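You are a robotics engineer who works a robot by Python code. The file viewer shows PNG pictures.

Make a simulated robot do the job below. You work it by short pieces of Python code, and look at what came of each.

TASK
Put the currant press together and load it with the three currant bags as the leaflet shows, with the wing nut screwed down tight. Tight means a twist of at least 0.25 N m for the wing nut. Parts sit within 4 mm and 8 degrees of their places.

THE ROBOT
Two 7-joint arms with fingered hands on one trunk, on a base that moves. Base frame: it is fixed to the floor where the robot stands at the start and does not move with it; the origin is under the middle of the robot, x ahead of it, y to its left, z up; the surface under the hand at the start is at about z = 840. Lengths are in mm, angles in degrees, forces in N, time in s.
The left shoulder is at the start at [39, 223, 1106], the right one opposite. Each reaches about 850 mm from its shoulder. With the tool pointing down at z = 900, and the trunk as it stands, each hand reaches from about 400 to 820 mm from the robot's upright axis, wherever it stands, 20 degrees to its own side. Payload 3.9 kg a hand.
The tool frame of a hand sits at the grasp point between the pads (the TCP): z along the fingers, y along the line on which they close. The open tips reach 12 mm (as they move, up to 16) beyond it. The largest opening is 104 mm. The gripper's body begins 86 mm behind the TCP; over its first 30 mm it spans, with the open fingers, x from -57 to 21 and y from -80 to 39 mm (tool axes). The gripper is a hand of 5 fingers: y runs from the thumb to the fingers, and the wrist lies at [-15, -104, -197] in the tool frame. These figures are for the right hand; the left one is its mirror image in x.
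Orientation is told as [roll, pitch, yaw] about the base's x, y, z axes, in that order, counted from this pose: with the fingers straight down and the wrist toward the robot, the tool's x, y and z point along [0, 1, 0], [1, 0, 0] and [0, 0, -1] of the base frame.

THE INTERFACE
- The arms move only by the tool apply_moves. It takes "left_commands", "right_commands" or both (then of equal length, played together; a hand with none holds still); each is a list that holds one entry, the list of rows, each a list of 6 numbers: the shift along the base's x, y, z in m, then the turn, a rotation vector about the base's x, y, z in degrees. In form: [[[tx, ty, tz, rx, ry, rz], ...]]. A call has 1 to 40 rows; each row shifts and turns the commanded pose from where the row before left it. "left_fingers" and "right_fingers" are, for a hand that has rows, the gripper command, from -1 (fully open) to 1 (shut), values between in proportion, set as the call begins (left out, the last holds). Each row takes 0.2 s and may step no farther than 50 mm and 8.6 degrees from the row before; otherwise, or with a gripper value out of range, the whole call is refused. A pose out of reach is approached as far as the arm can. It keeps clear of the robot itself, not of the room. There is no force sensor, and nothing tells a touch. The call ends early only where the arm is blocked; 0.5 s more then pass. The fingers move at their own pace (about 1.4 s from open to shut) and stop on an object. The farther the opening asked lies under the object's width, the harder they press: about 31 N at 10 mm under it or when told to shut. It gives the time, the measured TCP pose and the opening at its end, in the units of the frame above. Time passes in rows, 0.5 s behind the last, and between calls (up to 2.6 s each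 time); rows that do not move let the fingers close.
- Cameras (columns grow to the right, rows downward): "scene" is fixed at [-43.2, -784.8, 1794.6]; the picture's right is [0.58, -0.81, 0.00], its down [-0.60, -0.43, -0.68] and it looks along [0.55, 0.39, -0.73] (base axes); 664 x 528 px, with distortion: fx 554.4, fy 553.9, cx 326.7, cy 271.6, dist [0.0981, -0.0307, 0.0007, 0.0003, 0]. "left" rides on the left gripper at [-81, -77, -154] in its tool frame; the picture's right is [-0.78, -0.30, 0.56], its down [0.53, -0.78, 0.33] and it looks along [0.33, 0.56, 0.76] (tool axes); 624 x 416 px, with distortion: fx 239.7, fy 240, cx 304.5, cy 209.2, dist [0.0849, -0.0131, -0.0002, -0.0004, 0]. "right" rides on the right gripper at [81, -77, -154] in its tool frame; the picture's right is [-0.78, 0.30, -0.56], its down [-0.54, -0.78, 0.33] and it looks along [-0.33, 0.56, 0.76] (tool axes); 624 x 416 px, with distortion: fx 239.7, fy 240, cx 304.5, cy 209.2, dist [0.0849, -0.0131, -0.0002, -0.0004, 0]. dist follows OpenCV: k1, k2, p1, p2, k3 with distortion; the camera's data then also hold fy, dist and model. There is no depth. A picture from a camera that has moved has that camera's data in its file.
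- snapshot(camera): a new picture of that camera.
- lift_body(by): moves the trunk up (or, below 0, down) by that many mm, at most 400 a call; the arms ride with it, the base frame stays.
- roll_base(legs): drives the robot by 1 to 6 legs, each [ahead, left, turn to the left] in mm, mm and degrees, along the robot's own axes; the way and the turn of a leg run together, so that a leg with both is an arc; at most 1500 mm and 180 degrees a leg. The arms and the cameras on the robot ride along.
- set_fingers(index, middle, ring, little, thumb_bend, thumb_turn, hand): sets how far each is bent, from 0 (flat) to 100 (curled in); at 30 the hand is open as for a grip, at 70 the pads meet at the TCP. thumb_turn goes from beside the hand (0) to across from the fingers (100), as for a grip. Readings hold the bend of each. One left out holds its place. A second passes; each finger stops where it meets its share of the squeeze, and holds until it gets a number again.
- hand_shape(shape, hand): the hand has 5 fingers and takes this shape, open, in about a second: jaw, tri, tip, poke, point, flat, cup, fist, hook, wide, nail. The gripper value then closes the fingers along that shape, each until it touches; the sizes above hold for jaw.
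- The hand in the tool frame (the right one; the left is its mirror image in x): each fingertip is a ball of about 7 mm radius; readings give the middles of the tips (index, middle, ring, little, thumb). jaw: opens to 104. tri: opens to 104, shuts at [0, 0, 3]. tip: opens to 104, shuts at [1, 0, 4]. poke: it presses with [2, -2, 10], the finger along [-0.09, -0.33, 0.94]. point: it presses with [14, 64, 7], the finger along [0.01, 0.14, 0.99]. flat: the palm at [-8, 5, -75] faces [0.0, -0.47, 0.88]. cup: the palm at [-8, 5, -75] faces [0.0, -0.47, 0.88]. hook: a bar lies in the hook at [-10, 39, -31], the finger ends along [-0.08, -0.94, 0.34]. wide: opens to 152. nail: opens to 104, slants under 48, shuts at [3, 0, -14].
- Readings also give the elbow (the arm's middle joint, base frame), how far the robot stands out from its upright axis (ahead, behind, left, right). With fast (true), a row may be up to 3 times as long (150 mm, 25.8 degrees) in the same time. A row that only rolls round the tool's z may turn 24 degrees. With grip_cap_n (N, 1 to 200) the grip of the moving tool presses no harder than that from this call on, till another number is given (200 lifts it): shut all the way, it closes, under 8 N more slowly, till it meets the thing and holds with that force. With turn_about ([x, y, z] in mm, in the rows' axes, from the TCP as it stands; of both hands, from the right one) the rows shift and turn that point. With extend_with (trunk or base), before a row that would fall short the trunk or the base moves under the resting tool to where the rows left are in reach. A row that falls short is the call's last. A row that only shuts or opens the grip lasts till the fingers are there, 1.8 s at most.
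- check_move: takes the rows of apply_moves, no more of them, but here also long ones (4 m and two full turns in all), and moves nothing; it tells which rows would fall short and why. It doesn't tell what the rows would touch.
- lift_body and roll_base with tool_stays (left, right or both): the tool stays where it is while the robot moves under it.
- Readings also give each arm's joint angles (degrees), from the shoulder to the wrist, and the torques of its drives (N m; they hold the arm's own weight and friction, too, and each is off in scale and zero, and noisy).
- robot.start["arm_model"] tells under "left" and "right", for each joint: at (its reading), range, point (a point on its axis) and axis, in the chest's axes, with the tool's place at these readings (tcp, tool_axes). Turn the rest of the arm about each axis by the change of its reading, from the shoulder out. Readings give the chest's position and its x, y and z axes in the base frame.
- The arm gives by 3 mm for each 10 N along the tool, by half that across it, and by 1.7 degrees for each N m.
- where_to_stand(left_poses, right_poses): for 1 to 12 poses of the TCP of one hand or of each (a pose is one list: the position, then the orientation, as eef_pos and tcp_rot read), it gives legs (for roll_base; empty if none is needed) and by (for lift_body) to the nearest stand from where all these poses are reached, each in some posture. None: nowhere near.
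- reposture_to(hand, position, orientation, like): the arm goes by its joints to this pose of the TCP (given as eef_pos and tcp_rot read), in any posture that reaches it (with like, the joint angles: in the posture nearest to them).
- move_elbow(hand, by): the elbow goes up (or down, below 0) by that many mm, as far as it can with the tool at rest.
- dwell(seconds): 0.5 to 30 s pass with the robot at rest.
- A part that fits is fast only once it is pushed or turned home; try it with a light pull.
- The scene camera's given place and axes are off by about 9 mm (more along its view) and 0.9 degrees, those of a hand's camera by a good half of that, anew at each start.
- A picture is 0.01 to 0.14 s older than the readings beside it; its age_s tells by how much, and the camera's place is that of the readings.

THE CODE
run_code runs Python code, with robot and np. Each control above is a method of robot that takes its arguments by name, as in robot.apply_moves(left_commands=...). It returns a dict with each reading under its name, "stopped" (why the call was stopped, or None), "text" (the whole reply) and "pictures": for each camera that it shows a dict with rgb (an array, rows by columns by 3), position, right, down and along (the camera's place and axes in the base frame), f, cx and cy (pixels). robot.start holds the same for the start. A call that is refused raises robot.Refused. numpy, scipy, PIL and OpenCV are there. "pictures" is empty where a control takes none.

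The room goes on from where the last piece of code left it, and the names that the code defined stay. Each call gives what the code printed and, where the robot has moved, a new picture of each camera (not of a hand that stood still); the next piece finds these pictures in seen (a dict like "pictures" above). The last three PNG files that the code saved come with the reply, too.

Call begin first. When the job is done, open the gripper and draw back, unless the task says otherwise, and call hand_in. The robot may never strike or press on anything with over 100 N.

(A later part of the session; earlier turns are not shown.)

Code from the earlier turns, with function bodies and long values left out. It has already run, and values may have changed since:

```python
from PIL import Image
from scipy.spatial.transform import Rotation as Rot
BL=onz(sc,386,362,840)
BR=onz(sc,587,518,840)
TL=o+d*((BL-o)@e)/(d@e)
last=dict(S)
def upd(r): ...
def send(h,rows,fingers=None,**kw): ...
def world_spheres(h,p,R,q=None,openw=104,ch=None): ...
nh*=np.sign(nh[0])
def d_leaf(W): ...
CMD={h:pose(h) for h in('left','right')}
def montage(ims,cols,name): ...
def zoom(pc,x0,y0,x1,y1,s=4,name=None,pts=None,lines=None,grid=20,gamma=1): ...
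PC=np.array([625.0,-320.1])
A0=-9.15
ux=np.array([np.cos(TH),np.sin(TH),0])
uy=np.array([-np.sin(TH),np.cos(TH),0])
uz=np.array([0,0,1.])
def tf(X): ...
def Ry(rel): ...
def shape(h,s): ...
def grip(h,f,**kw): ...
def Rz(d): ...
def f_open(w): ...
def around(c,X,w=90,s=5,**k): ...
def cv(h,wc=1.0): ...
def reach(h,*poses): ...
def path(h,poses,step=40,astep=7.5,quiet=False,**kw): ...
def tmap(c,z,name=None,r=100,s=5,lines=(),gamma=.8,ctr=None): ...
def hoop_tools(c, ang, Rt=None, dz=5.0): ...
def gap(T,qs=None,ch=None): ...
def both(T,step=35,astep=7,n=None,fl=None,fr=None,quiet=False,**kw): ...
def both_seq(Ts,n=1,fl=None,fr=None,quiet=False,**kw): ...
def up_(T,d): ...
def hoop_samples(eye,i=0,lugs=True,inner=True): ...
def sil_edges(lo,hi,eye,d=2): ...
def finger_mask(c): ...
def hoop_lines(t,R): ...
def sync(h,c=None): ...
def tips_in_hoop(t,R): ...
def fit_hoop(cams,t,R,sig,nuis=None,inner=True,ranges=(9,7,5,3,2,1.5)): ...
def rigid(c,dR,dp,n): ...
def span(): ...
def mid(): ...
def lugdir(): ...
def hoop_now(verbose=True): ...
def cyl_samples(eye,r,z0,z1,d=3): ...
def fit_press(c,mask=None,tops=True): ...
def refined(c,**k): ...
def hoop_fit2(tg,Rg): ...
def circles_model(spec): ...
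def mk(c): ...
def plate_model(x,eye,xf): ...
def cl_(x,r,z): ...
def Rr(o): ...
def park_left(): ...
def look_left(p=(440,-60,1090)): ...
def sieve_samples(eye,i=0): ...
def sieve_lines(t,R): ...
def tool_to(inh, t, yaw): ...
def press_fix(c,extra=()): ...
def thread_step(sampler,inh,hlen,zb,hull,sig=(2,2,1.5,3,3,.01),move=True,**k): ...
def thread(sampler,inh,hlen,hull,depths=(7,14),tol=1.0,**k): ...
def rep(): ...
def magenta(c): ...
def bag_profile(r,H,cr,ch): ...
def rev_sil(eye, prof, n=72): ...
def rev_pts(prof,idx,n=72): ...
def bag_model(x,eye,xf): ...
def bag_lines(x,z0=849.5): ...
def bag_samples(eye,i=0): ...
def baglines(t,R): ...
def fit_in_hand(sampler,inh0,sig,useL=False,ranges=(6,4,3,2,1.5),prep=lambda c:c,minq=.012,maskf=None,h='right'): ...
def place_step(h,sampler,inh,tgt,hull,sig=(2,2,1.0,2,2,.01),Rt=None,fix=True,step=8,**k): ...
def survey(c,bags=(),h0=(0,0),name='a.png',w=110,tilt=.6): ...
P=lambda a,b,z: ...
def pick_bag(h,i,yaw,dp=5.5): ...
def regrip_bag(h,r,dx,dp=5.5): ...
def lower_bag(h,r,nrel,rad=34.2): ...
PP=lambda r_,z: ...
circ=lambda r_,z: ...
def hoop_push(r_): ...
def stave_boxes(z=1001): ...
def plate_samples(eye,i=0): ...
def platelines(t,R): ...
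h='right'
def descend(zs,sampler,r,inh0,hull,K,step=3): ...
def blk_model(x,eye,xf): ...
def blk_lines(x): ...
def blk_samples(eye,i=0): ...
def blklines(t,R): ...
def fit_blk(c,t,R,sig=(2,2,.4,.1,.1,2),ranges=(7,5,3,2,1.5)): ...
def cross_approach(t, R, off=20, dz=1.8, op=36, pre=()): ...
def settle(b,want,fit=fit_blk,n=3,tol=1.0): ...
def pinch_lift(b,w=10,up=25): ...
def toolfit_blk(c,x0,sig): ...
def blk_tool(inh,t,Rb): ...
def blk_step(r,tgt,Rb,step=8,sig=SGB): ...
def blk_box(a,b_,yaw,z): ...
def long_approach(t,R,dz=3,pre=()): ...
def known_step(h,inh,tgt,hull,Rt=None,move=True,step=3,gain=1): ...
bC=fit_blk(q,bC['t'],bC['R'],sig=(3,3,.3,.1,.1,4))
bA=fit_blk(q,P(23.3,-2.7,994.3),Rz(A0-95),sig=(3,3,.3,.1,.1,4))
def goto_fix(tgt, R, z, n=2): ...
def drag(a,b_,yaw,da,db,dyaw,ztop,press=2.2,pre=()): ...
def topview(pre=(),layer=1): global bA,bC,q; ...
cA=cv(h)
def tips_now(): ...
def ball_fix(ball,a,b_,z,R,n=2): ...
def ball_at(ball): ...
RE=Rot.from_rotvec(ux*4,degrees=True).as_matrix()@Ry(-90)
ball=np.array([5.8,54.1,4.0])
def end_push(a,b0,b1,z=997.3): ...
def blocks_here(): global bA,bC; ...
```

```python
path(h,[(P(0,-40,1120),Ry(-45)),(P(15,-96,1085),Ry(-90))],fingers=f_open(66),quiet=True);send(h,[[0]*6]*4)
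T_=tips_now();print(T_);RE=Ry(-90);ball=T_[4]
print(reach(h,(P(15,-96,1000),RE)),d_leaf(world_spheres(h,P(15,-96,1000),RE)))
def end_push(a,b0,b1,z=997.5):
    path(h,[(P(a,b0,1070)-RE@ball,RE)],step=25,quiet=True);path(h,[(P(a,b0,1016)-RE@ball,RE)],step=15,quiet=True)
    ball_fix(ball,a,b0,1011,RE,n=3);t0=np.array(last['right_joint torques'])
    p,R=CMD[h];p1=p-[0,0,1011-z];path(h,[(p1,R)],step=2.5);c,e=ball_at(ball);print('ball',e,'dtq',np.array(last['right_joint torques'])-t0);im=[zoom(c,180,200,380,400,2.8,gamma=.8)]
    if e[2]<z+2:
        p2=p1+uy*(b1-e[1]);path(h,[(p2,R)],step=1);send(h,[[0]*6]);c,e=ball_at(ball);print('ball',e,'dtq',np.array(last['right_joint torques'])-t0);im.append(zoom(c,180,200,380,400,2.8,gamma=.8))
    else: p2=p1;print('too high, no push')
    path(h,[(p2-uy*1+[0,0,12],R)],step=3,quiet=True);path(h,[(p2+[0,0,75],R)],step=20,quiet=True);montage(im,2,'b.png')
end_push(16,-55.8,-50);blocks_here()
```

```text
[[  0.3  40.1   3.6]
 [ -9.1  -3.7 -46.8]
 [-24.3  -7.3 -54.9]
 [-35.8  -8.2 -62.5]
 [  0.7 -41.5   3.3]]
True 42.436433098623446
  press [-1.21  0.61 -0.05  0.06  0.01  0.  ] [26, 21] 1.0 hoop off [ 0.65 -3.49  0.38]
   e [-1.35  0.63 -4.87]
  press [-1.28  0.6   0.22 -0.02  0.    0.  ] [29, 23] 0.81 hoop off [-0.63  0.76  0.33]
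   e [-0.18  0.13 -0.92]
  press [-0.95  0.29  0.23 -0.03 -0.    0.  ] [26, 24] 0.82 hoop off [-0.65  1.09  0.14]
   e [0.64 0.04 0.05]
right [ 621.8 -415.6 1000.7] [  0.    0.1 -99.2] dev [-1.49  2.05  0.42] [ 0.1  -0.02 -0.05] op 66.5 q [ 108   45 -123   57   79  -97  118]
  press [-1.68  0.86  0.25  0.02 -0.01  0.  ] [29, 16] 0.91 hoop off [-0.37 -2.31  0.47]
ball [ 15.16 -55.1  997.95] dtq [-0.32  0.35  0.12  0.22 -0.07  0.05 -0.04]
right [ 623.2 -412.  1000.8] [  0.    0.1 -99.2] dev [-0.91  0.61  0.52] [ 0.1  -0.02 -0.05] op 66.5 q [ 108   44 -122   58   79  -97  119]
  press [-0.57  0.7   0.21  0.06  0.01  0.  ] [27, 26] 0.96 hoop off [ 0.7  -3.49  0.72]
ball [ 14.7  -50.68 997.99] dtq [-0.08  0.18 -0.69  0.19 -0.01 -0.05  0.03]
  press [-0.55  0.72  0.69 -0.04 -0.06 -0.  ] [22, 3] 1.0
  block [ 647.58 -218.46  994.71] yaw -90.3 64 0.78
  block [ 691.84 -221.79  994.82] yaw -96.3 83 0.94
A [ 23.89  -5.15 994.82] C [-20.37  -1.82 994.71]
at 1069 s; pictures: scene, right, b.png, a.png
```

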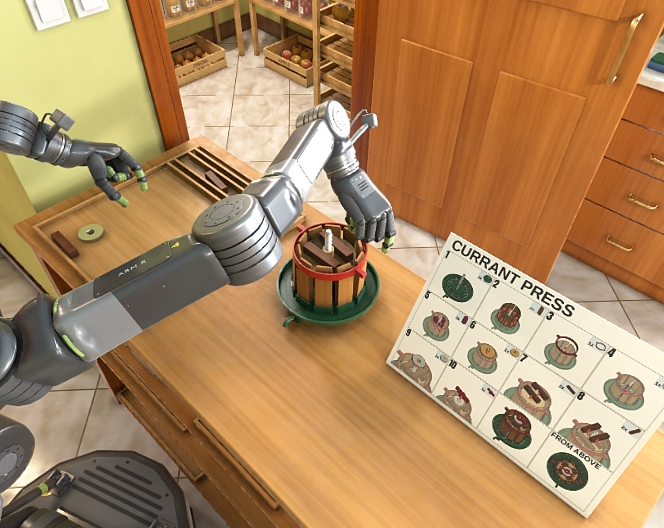

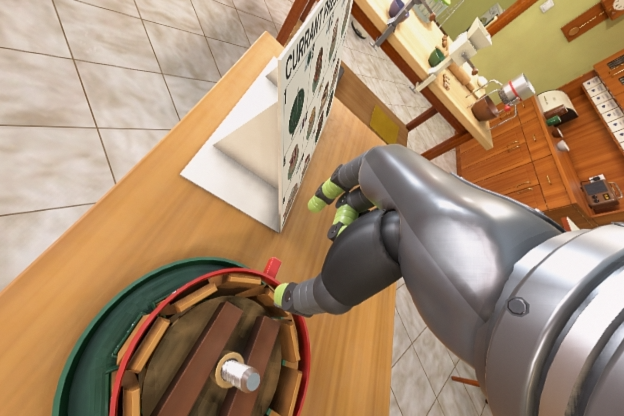

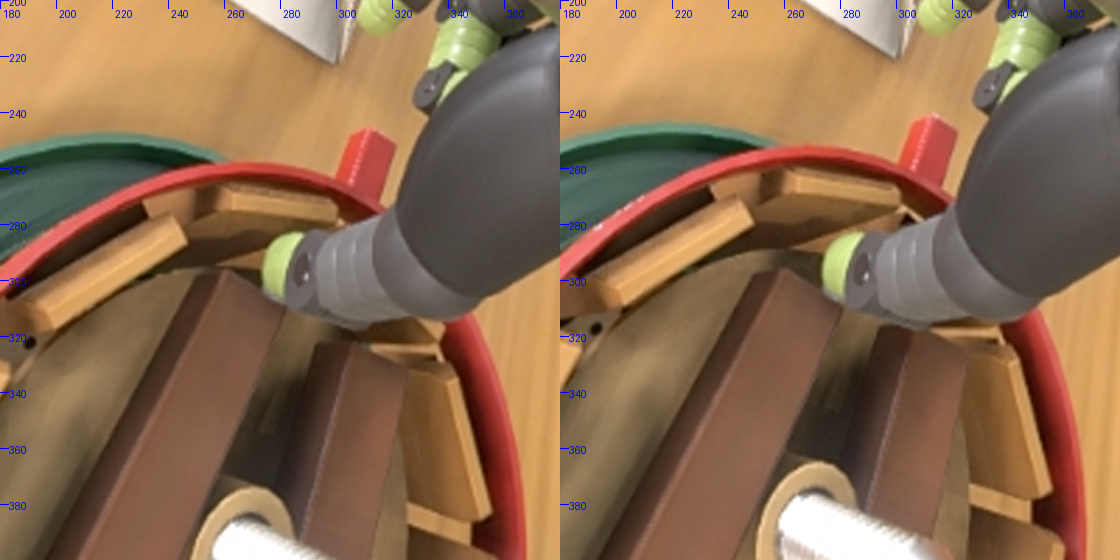

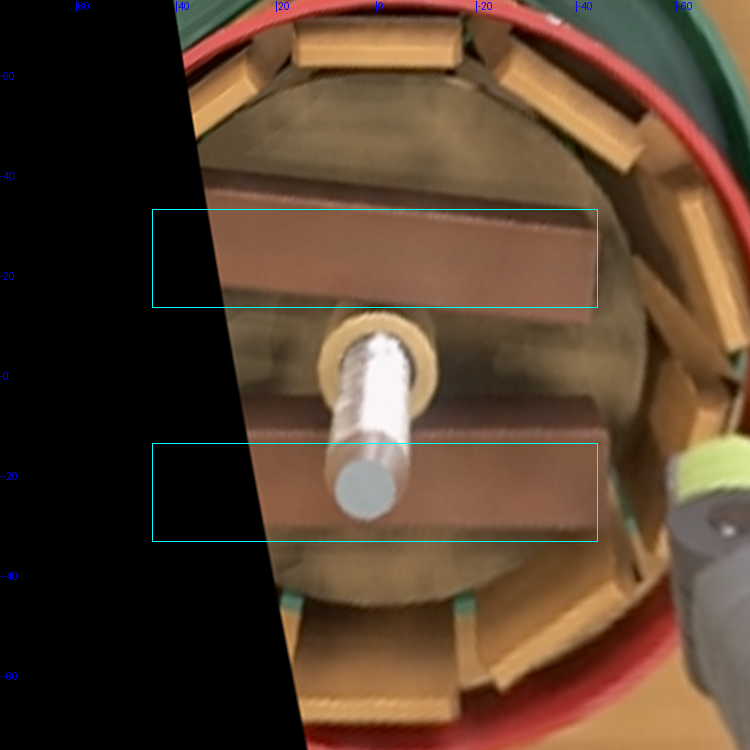

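```python
end_push(-14,-54.2,-51.6)
bA['t']=P(23.5,.7,994.6);bC['t']=P(-21,0,994.6)
topview([(P(0,-40,1120),Ry(-45))])
```

```text
press [-0.47 -0.14  0.18  0.05  0.01 -0.  ] [14, 31] 0.98 hoop off [ 0.69 -2.95  0.69]
   e [ 0.61 -0.58 -4.56]
  press [-1.05  0.29 -0.14  0.05  0.01  0.  ] [16, 29] 0.96 hoop off [ 0.9  -2.91  0.33]
   e [-0.47  0.86 -0.2 ]
  press [-0.5   0.42 -0.1  -0.03 -0.04 -0.  ] [24, 29] 0.81 hoop off [-1.7   1.16 -0.35]
   e [-0.22  1.07 -0.56]
right [ 594.9 -411.5 1001.7] [  0.1   0.1 -99.2] dev [-0.62  0.01  0.99] [ 0.08 -0.11 -0.05] op 66.5 q [ 112   49 -125   68   79  -98  124]
  press [-0.16  0.33 -0.03  0.06  0.01 -0.  ] [19, 31] 1.0 hoop off [ 0.65 -3.44  0.37]
ball [-13.39 -53.65 998.9 ] dtq [ 0.43  0.36  0.36 -0.13  0.05 -0.13  0.08]
right [ 594.8 -409.9 1001.7] [  0.1   0.1 -99.2] dev [-1.04 -0.42  0.99] [ 0.08 -0.11 -0.05] op 66.4 q [ 112   49 -125   68   79  -98  124]
  press [-0.17  0.42  0.01  0.06  0.01  0.  ] [24, 32] 1.0 hoop off [ 0.72 -3.54  0.63]
ball [-13.49 -52.72 998.48] dtq [ 0.75  0.57 -0.42 -0.11 -0.03 -0.08  0.04]
  press [ 0.58 -0.61 -0.67 -0.01 -0.06  0.  ] [5, 30] 1.0
hoop [  0.94  -4.07 989.76] tilt [-1.29 -0.32] yaw -92.3 201 0.67
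  block [ 646.58 -218.87  994.7 ] yaw -90.5 68 0.82
C [-21.37  -2.23 994.7 ]
  block [ 692.1  -216.43  994.53] yaw -96.1 112 0.94
A [ 24.15   0.21 994.53]
at 1082 s; pictures: scene, right, b.png, a.png
```

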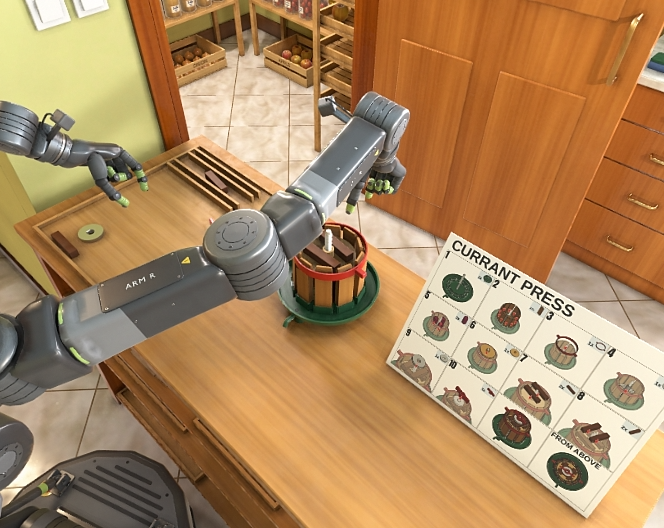

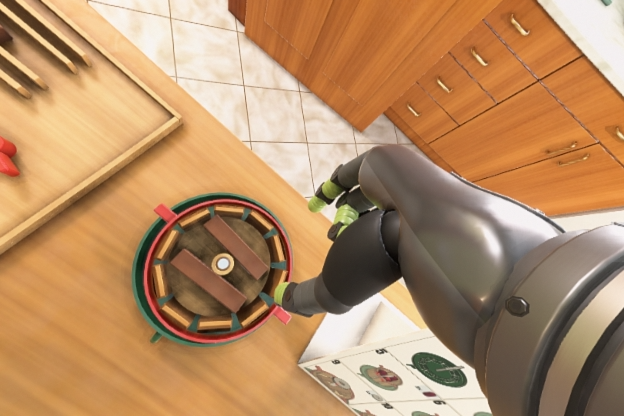

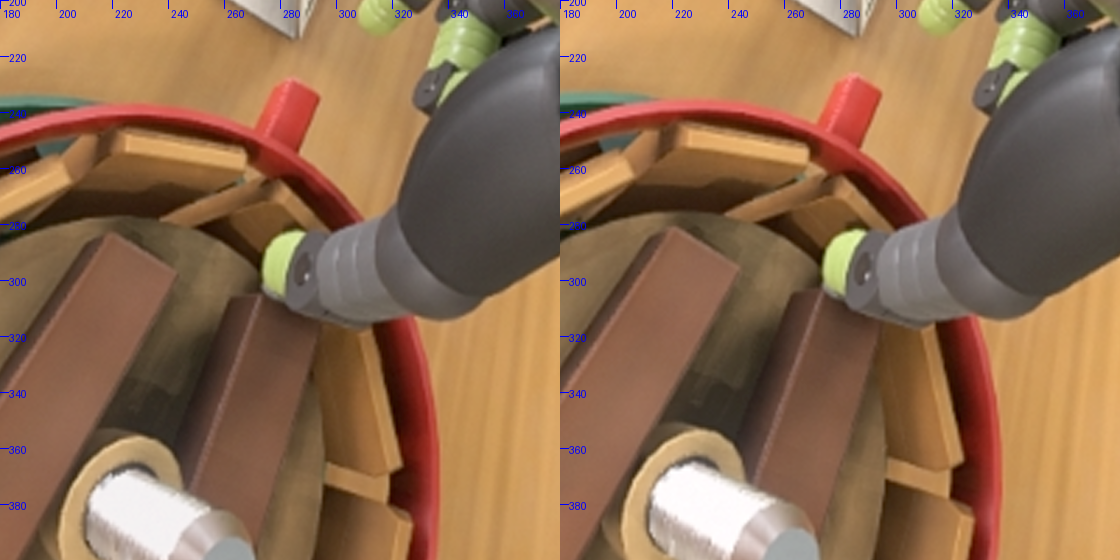

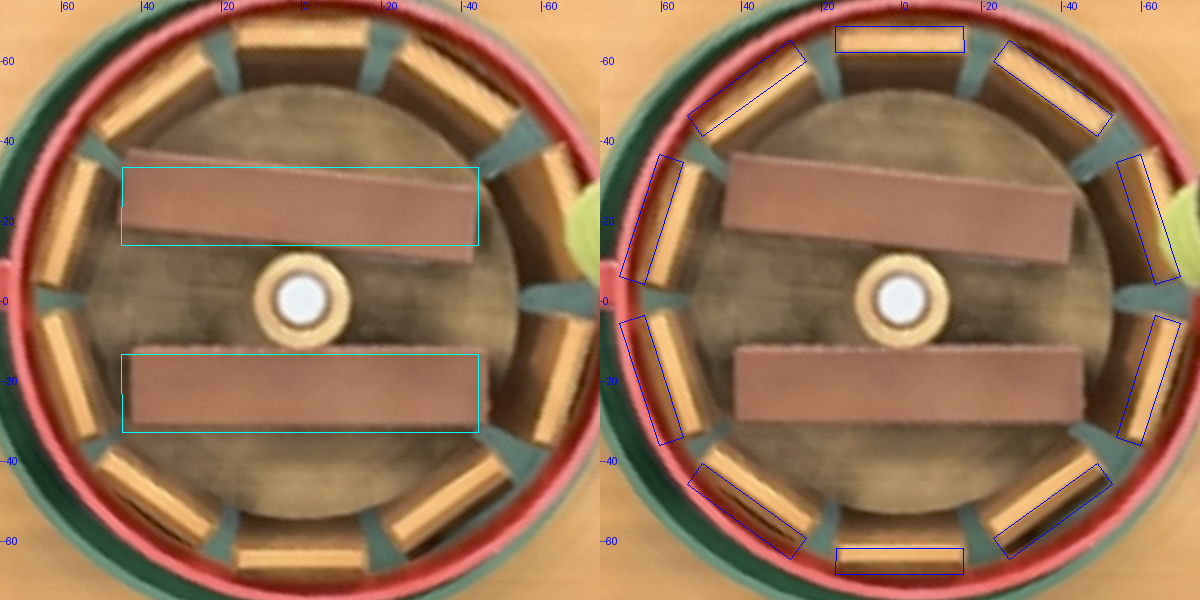

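```python
path(h,[(P(0,-40,1120),Ry(-45)),(P(-14,-96,1085),Ry(-90))],quiet=True)
end_push(-14.5,-54,-50.0,z=997)
path(h,[(P(0,0,1100),Ry(-90))],quiet=True)
upd(robot.set_fingers(index=48,middle=0,ring=0,little=0,thumb_bend=48,thumb_turn=100,hand='right'));upd(robot.dwell(seconds=1.5));T_=tips_now();print(T_)
bi,bt=np.array([5.7,T_[0][1],3.8]),np.array([0,T_[4][1],3.0]);mid_=(bi+bt)/2
RF=Ry(-90-np.degrees(np.arctan2(bi[0]-bt[0],bi[1]-bt[1])));print(tf(RF@(bi-mid_)),tf(RF@(bt-mid_)))
print(reach(h,(P(0,0,1070)-RF@mid_,RF),(P(0,0,994)-RF@mid_,RF)))
path(h,[(P(-.3,0,1070)-RF@mid_,RF),(P(-.3,0,1014)-RF@mid_,RF)],step=15,quiet=True)
ball_fix(mid_,-.3,0,1008,RF,n=3);c=cv(h,wc=0);around(c,P(0,0,1000),w=120,s=4,name='a.png',gamma=.8,pts=[c['tcp'][0]+c['tcp'][1]@x for x in (bi,bt)])
```

```text
press [-1.71 -0.26  0.26  0.05  0.03  0.  ] [14, 31] 0.93 hoop off [ 0.71 -2.68  0.77]
   e [ 0.63 -0.63 -7.95]
  press [-0.46  0.63 -0.03  0.06  0.02  0.  ] [20, 30] 1.0 hoop off [ 0.94 -3.36  0.45]
   e [-1.53  0.9   0.96]
  press [-1.5  -0.44 -0.11  0.05  0.01  0.  ] [15, 31] 0.96 hoop off [ 0.67 -3.19  0.58]
   e [-0.15  0.33  0.67]
right [ 594.4 -411.   998.6] [ -0.1   0.2 -99.2] dev [0.03 0.9  0.58] [ 0.21  0.07 -0.05] op 66.5 q [ 112   49 -126   68   80  -98  124]
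  press [-0.95  0.18 -0.14  0.06  0.02  0.  ] [21, 31] 1.0 hoop off [ 0.84 -3.47  0.41]
ball [-14.26 -54.13 995.81] dtq [ 0.37  0.13  0.1   0.45 -0.06  0.01  0.13]
right [ 594.6 -406.6  999.7] [ -0.1   0.2 -99.2] dev [-0.43  1.22  1.68] [ 0.21  0.07 -0.05] op 66.4 q [ 112   48 -126   68   80  -98  125]
  press [-0.43  0.65  0.13  0.06  0.01  0.  ] [18, 33] 1.0 hoop off [ 0.36 -3.29  0.77]
ball [-14.62 -49.97 997.12] dtq [ 0.45  0.57 -0.83  0.99 -0.04 -0.02  0.02]
[[  6.   36.2   3.6]
 [-10.8  75.2  -6.6]
 [-29.6  65.8 -11.3]
 [-47.8  52.5 -25.8]
 [ -0.1 -37.5   2.6]]
[  0.   -36.96  -0.4 ] [-0.   36.96  0.4 ]
True
  press [-1.08  0.95 -0.6   0.06 -0.    0.  ] [30, 43] 0.97 hoop off [-0.49 -4.69 -0.68]
   e [-0.39  1.72 -6.35]
  press [-0.87 -0.09 -0.43  0.05 -0.01 -0.  ] [29, 43] 0.99 hoop off [-0.33 -4.58 -0.46]
   e [-0.67 -0.43 -0.62]
at 1103 s; pictures: scene, right, b.png, a.png
```

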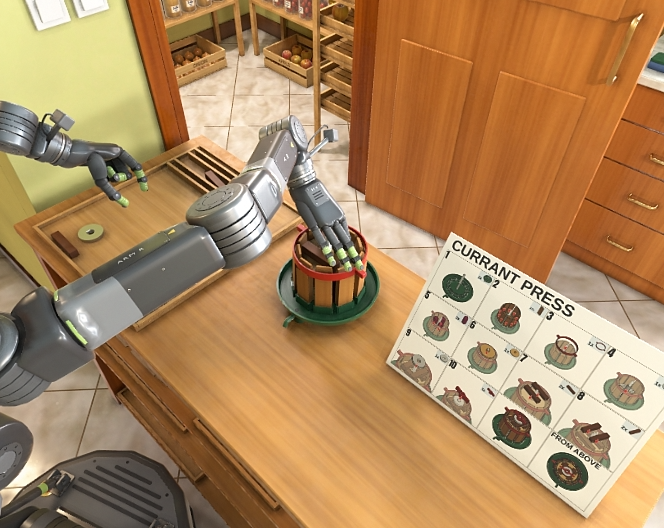

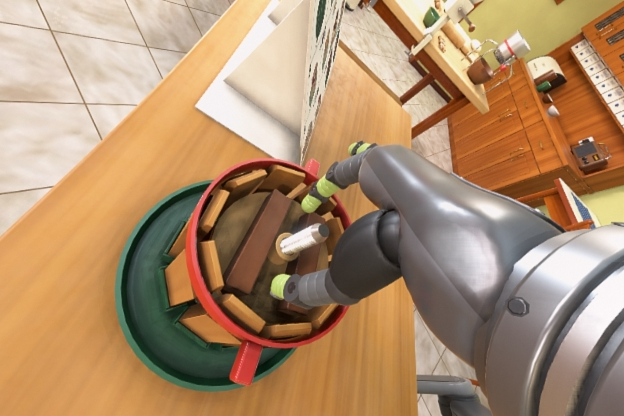

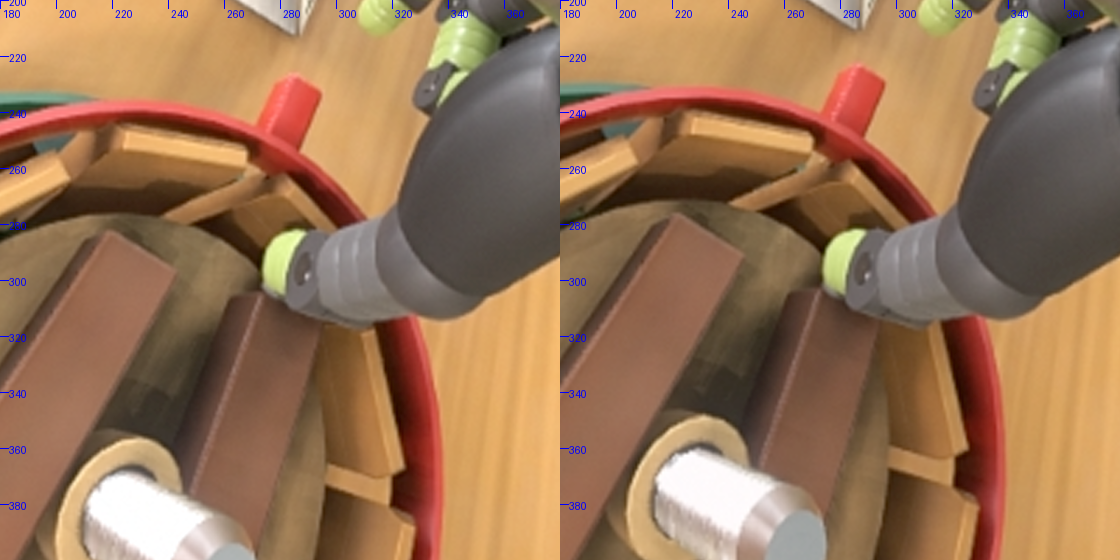

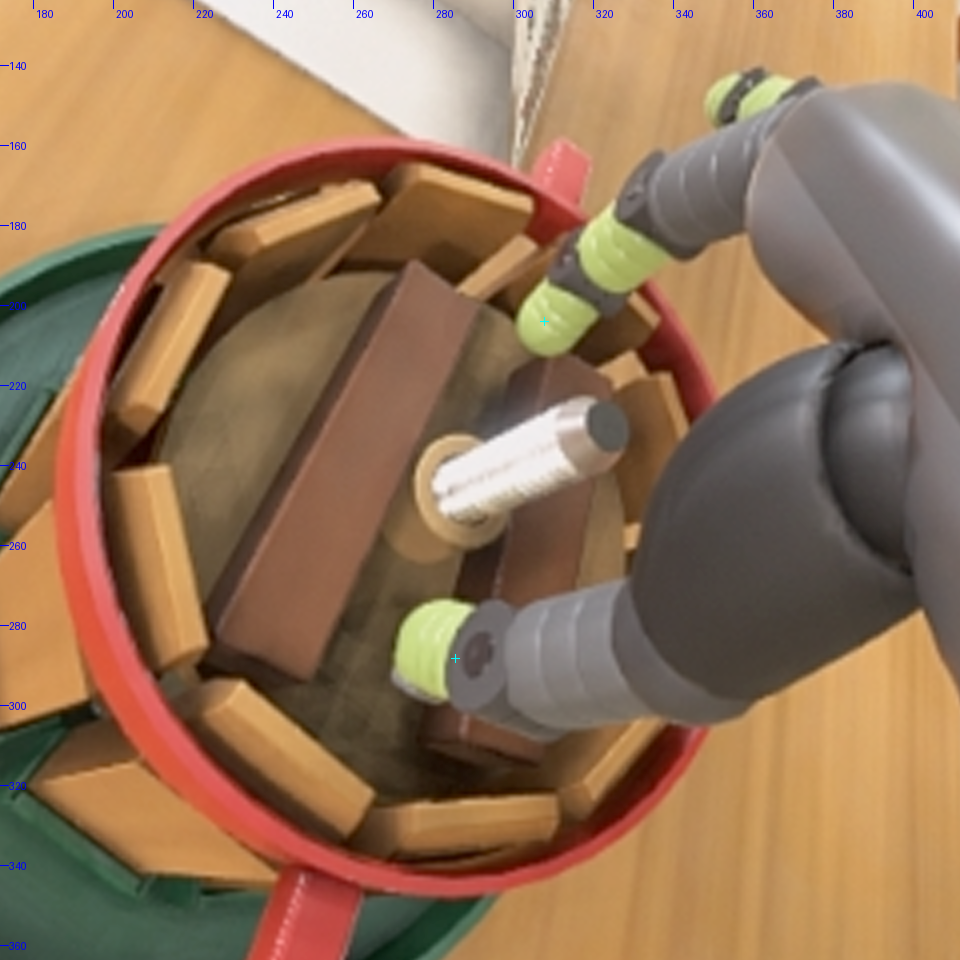

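```python
t0=np.array(last['right_joint torques']);p,R=CMD[h];p1=p-[0,0,13];path(h,[(p1,R)],step=2.5);c,e=ball_at(mid_);print('mid',e,'dtq',np.array(last['right_joint torques'])-t0);im=[]
assert e[2]<997.5
for tg in (-6.3,6.0):
    for it in range(2):
        if abs(tg-e[0])<.5: break
        p1=p1+ux*(tg-e[0])*(.9 if it==0 else 1);path(h,[(p1,R)],step=1.2,quiet=True);send(h,[[0]*6]);c,e=ball_at(mid_);print('mid',e,'dtq',np.array(last['right_joint torques'])-t0)
    im.append(around(c,P(0,0,1000),w=100,s=3,gamma=.8))
p1=p1-ux*5;path(h,[(p1,R),(p1+[0,0,15],R)],step=3,quiet=True);path(h,[(p1+[0,0,85],R)],step=20,quiet=True);montage(im,2,'b.png')
path(h,[(P(-10,-10,1125),Ry(-45))],quiet=True);shape(h,'tip');grip(h,f_open(9))
bA['t']=P(24.8,0,994.6);bA['R']=Rz(A0-93);bC['t']=P(-23,0,994.6)
topview()
```

```text
right [ 620.1 -318.3 1000.8] [   0.1    0.  -103.7] dev [-1.57 -0.05  2.75] [-0.02 -0.1  -0.13] op 58.0 q [ 107   35 -122   58   86 -102  132]
  press [-0.99  0.13  0.04  0.02  0.02 -0.  ] [32, 17] 0.9 hoop off [ 1.24  0.18 -1.48]
mid [ -0.32   0.72 997.22] dtq [-0.2  -0.59  0.48 -0.22  0.15 -0.03  0.04]
  press [-1.41  0.99 -0.05  0.06  0.    0.  ] [43, 35] 0.82 hoop off [ 0.23 -3.49 -0.89]
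mid [ -6.39   0.18 996.62] dtq [-0.5  -0.11  0.55 -0.15  0.12 -0.05 -0.08]
  press [-1.06  0.15 -0.16  0.05 -0.01 -0.  ] [28, 29] 0.96 hoop off [-0.03 -4.15 -0.37]
mid [  4.29   0.28 996.04] dtq [ 0.02  0.16 -0.46  0.47  0.01  0.07 -0.03]
  press [-0.48  1.    0.13  0.05  0.    0.  ] [24, 24] 0.88 hoop off [ 0.34 -2.81 -0.24]
mid [  5.6    0.72 997.6 ] dtq [-0.26  0.17  0.25  0.14  0.04  0.02  0.03]
right opening 9.7 bend [70.0, 93.0, 95.0, 96.0, 66.0, 100.0] tips [[1.4, 7.5, 3.1], [-8.6, -3.5, -47.7], [-25.0, -7.4, -56.3], [-35.8, -7.8, -61.7], [-0.2, -8.7, 1.5]]
  press [ 1.05 -0.07 -0.62 -0.01 -0.04  0.  ] [4, 30] 1.0
hoop [  0.93  -3.88 989.74] tilt [-1.22 -0.46] yaw -92.3 196 0.68
  block [ 645.46 -216.03  994.68] yaw -91.7 67 0.79
C [-22.49   0.61 994.68]
  block [ 692.54 -216.38  994.54] yaw -94.9 110 0.9
A [ 24.59   0.26 994.54]
at 1121 s; pictures: scene, right, b.png, a.png
```

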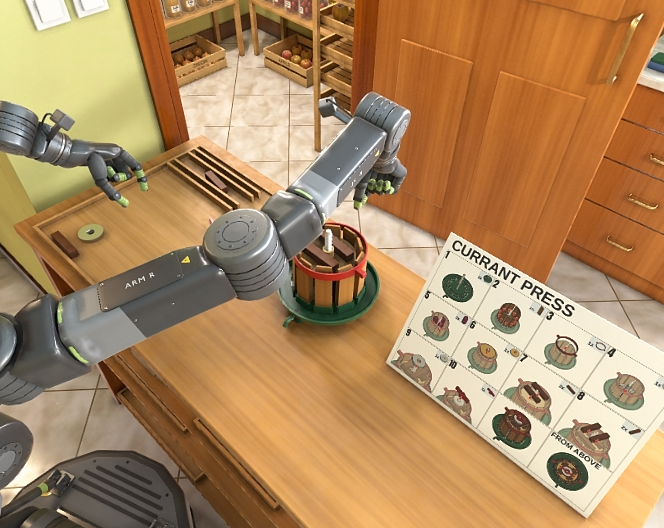

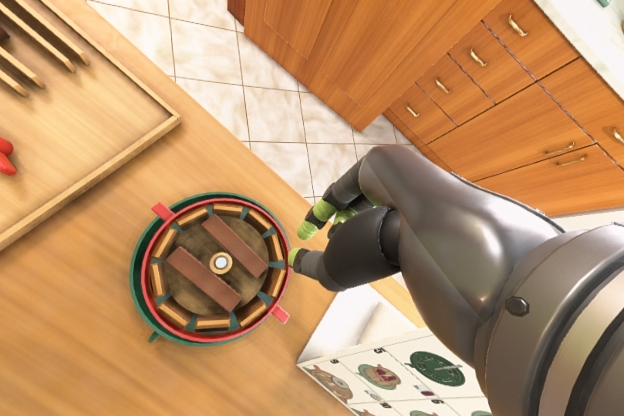

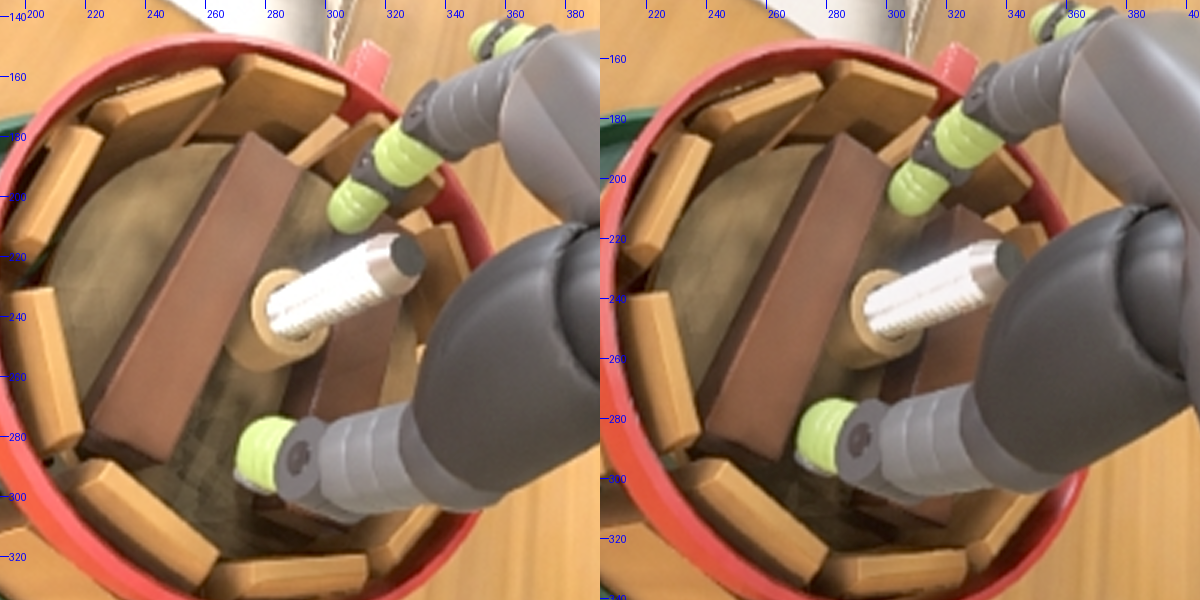

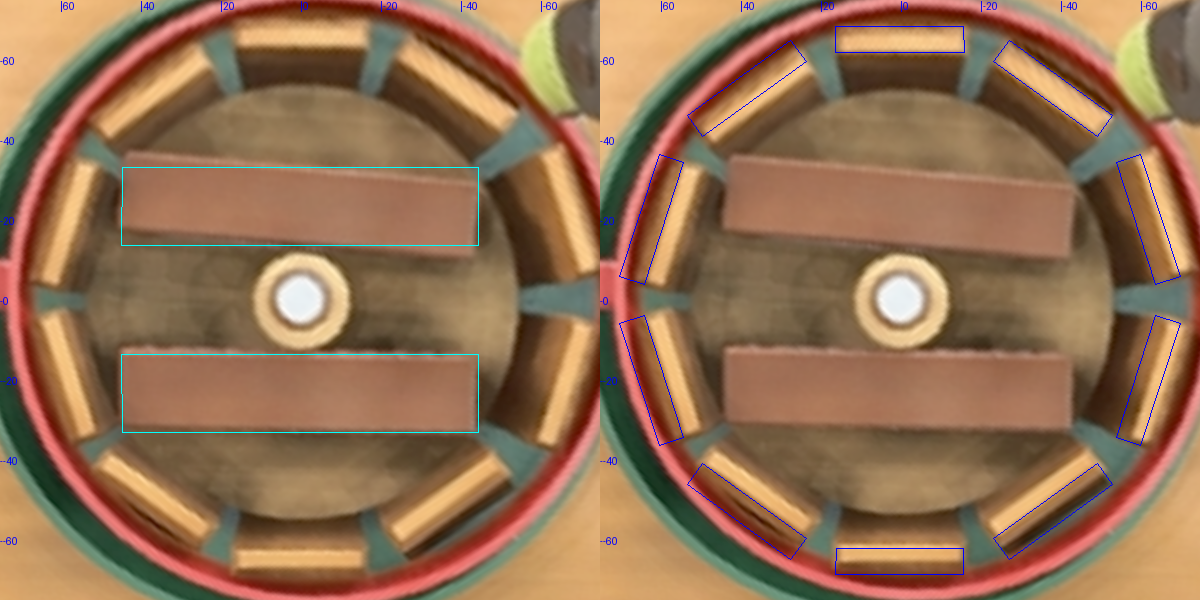

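```python
ang=-90.5;d=np.array([np.cos(np.radians(ang)),np.sin(np.radians(ang))]);YW=ang+90
print(d_leaf(world_spheres(h,P(95*d[0],95*d[1],994),Ry(YW),openw=40)),reach(h,(P(92*d[0],92*d[1],1080),Ry(YW)),(P(92*d[0],92*d[1],994),Ry(YW))))
path(h,[(P(92*d[0],92*d[1],1085),Ry(YW)),(P(92*d[0],92*d[1],1022),Ry(YW))],fingers=f_open(36),step=20)
c=goto_fix(92*d,Ry(YW),1016);print(tips_now())
p,R=CMD[h];offs=tf(p-P(92*d[0],92*d[1],1016));PP=lambda r_,z:P(r_*d[0]+offs[0],r_*d[1]+offs[1],z+offs[2])
t0=np.array(last['right_joint torques']);path(h,[(PP(92,994),Ry(YW))],step=4);print(np.array(last['right_joint torques'])-t0)
def hoop_push(r_,h0):
    path('right',[(PP(86,994),Ry(YW))],step=3,quiet=True);path('right',[(PP(r_,994),Ry(YW))],step=1.2);send(h,[[0]*6])
    c=cv('right');q,hh,bb=survey(c,[],h0,w=150,name='b.png');print(tf(q['fix'](c['tcp'][0])-np.r_[PC[:2],0]))
    path('right',[(PP(86,994),Ry(YW))],step=1.5,quiet=True);path('right',[(PP(91,994),Ry(YW))],step=3,quiet=True)
    c=cv('right');q,hh,bb=survey(c,[],h0,w=150);return q
q=hoop_push(80.3,(.5,-1))
```

```text
149786.50373487064 True
right [ 606.1 -411.5 1024.7] [-0.1  0.  -9.6] dev [-3.48 -0.7   2.7 ] [-0.1   0.02  0.05] op 34.8 q [ 116   74 -115   87   74  -58   38]
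  press [-0.23  0.06 -0.2  -0.02  0.02  0.  ] [32, 25] 0.79 hoop off [ 0.99  0.93 -0.56]
   e [ 2.87  1.12 -8.15]
  press [ 1.37 -0.32 -0.39  0.07 -0.05  0.  ] [25, 71] 0.94 hoop off [ 0.66 -4.28 -0.76]
   e [ 0.01 -0.69  2.15]
[[  0.4  25.2   3.9]
 [ -8.5  -4.3 -46.8]
 [-25.   -7.4 -56.3]
 [-37.8  -7.9 -62.2]
 [  0.1 -25.3   3.1]]
right [ 609.1 -411.1  992.4] [-0.1  0.  -9.5] dev [-3.42 -0.48 -0.96] [-0.1   0.02  0.15] op 34.8 q [ 112   74 -117   87   73  -53   41]
[-0.71  0.14 -0.28  1.19 -0.13  0.24  0.1 ]
right [ 611.8 -398.9  994.6] [-0.1  0.  -9.5] dev [-2.68  0.19  1.24] [-0.1   0.02  0.15] op 34.9 q [ 112   73 -117   87   72  -53   43]
  press [ 0.82 -0.15 -0.05  0.04  0.   -0.  ] [40, 13] 1.0
hoop [ -0.01  -1.12 989.04] tilt [-0.6   0.19] yaw -91.6 172 0.88
[ -0.16 -79.95 994.73]
  press [ 0.64 -0.19 -0.23  0.08  0.01 -0.  ] [31, 20] 1.0
hoop [ -0.71  -2.22 989.29] tilt [-0.48 -0.3 ] yaw -92.1 160 0.87
at 1131 s; pictures: scene, right, b.png, a.png
```

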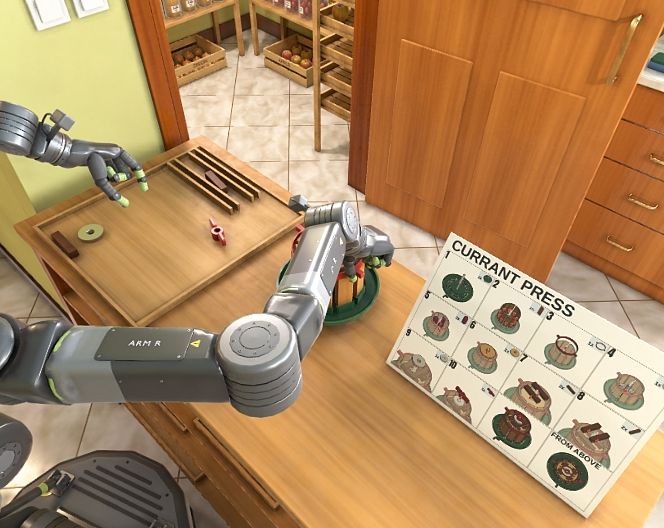

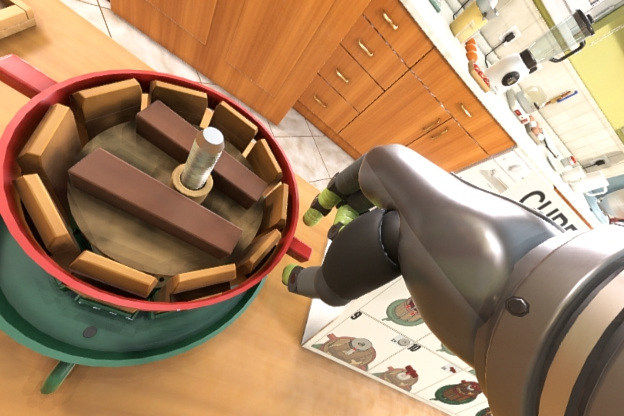

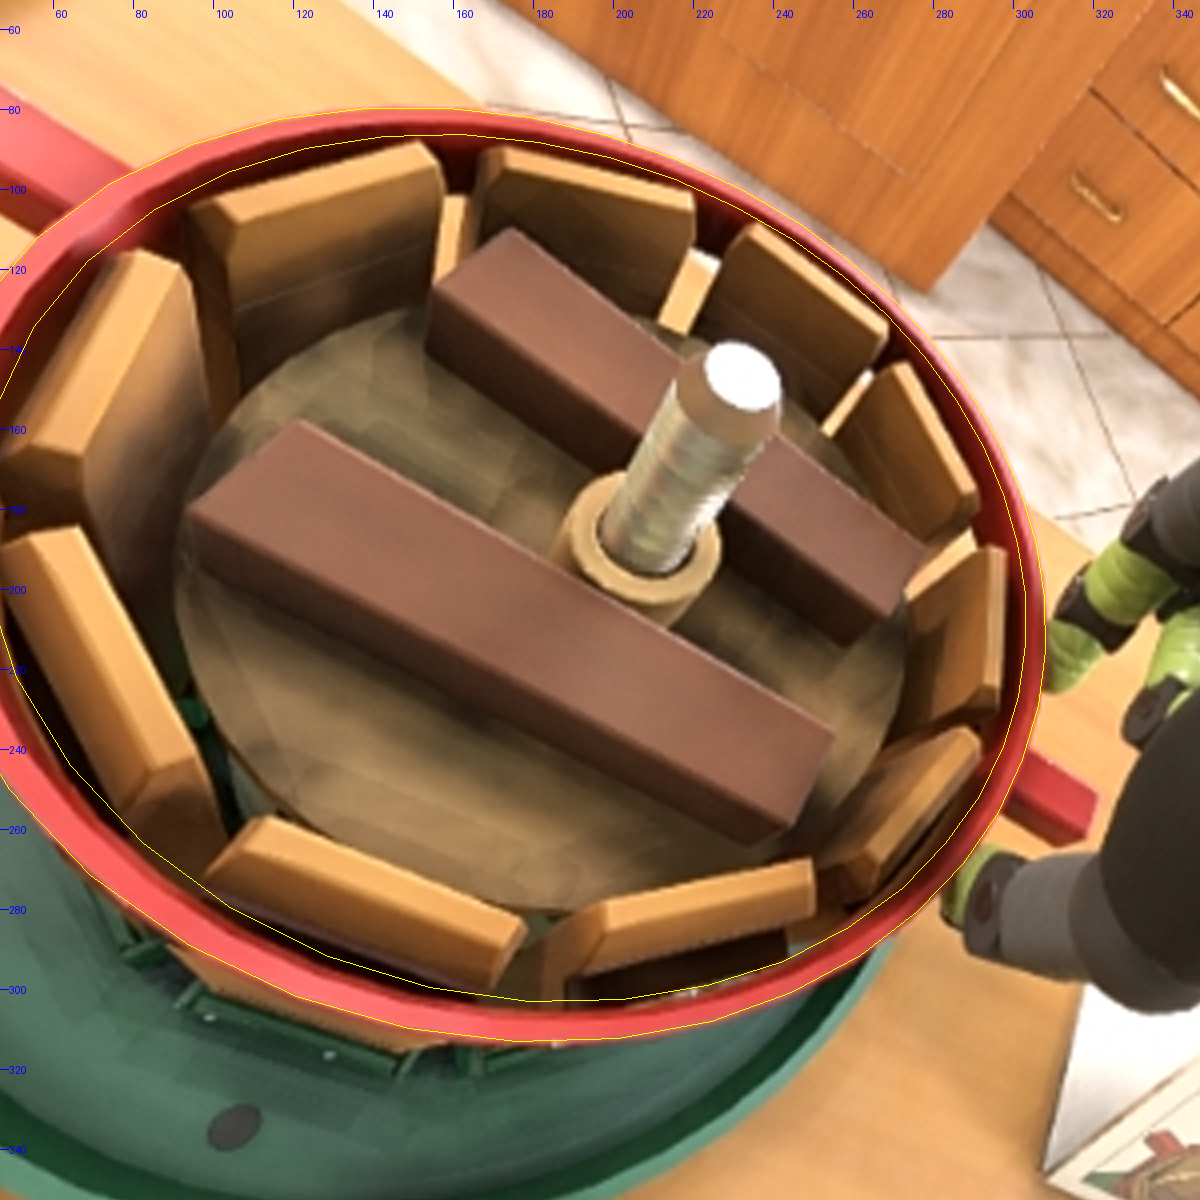

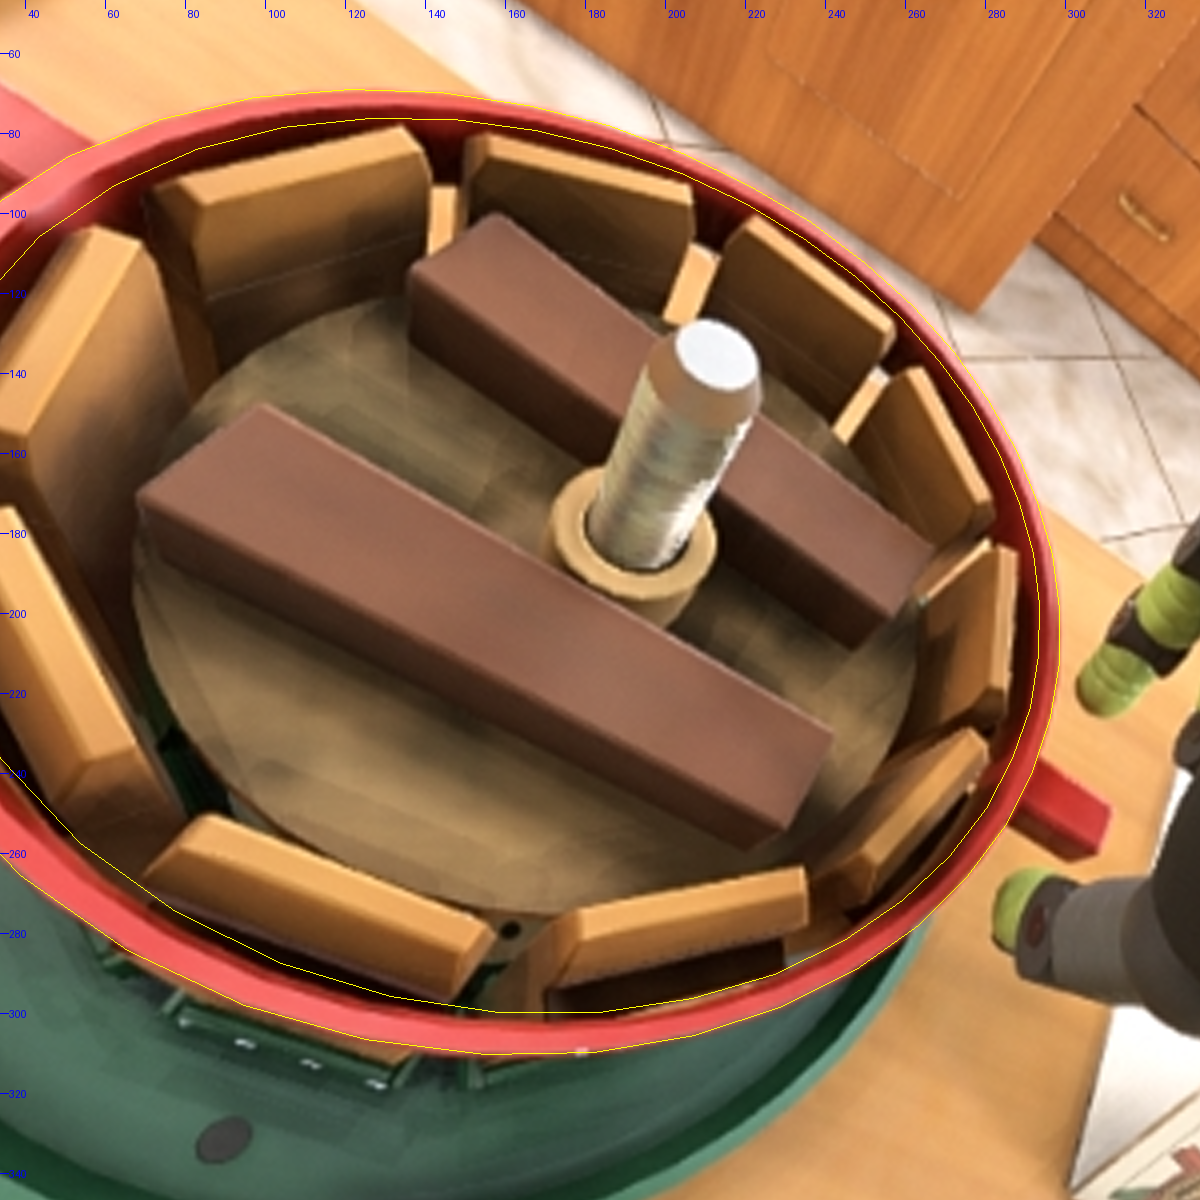

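```python
print(BL,TL,nh,[k for k in ('BR','TR') if k in globals()])
e=np.cross(uz,nh);e/=np.linalg.norm(e)
if 'BR' in globals() and (BR-BL)@e<0: e=-e
print(e,d_leaf(world_spheres(h,*CMD[h],openw=40)))
q=hoop_push(78.2,(-.3,0))
path(h,[(PP(91,1030),Ry(YW)),(PP(91,1085),Ry(YW))],step=15,quiet=True)
topview()
```

```text
[ 541.27 -515.78  840.  ] [ 694.25 -539.4  1097.28] [ 0.99 -0.15  0.  ] ['BR', 'TR']
[-0.15 -0.99  0.  ] 61.97090031572887
right [ 614.  -397.8  993.8] [-0.1  0.  -9.5] dev [-0.83 -0.78  0.44] [-0.1   0.02  0.15] op 35.5 q [ 111   72 -116   87   72  -54   43]
  press [ 1.38  0.17 -0.48  0.03 -0.03  0.  ] [35, 13] 1.0
hoop [ -0.68   0.36 989.15] tilt [-0.64  0.23] yaw -92.3 169 0.86
[  0.21 -78.21 994.29]
  press [ 1.45  0.09 -0.84  0.09 -0.01  0.  ] [31, 20] 1.0
hoop [ -0.51   0.02 989.22] tilt [-0.61  0.07] yaw -92.3 160 0.84
  press [ 0.65  0.15 -0.48 -0.   -0.01 -0.  ] [1, 30] 1.0
hoop [ -1.05  -0.25 990.31] tilt [-1.84  0.6 ] yaw -92.5 199 0.73
  block [ 645.54 -215.99  994.78] yaw -91.7 65 0.83
C [-22.41   0.65 994.78]
  block [ 692.26 -216.34  994.66] yaw -95.1 66 1.0
A [ 24.31   0.3  994.66]
at 1139 s; pictures: scene, right, b.png, a.png
```

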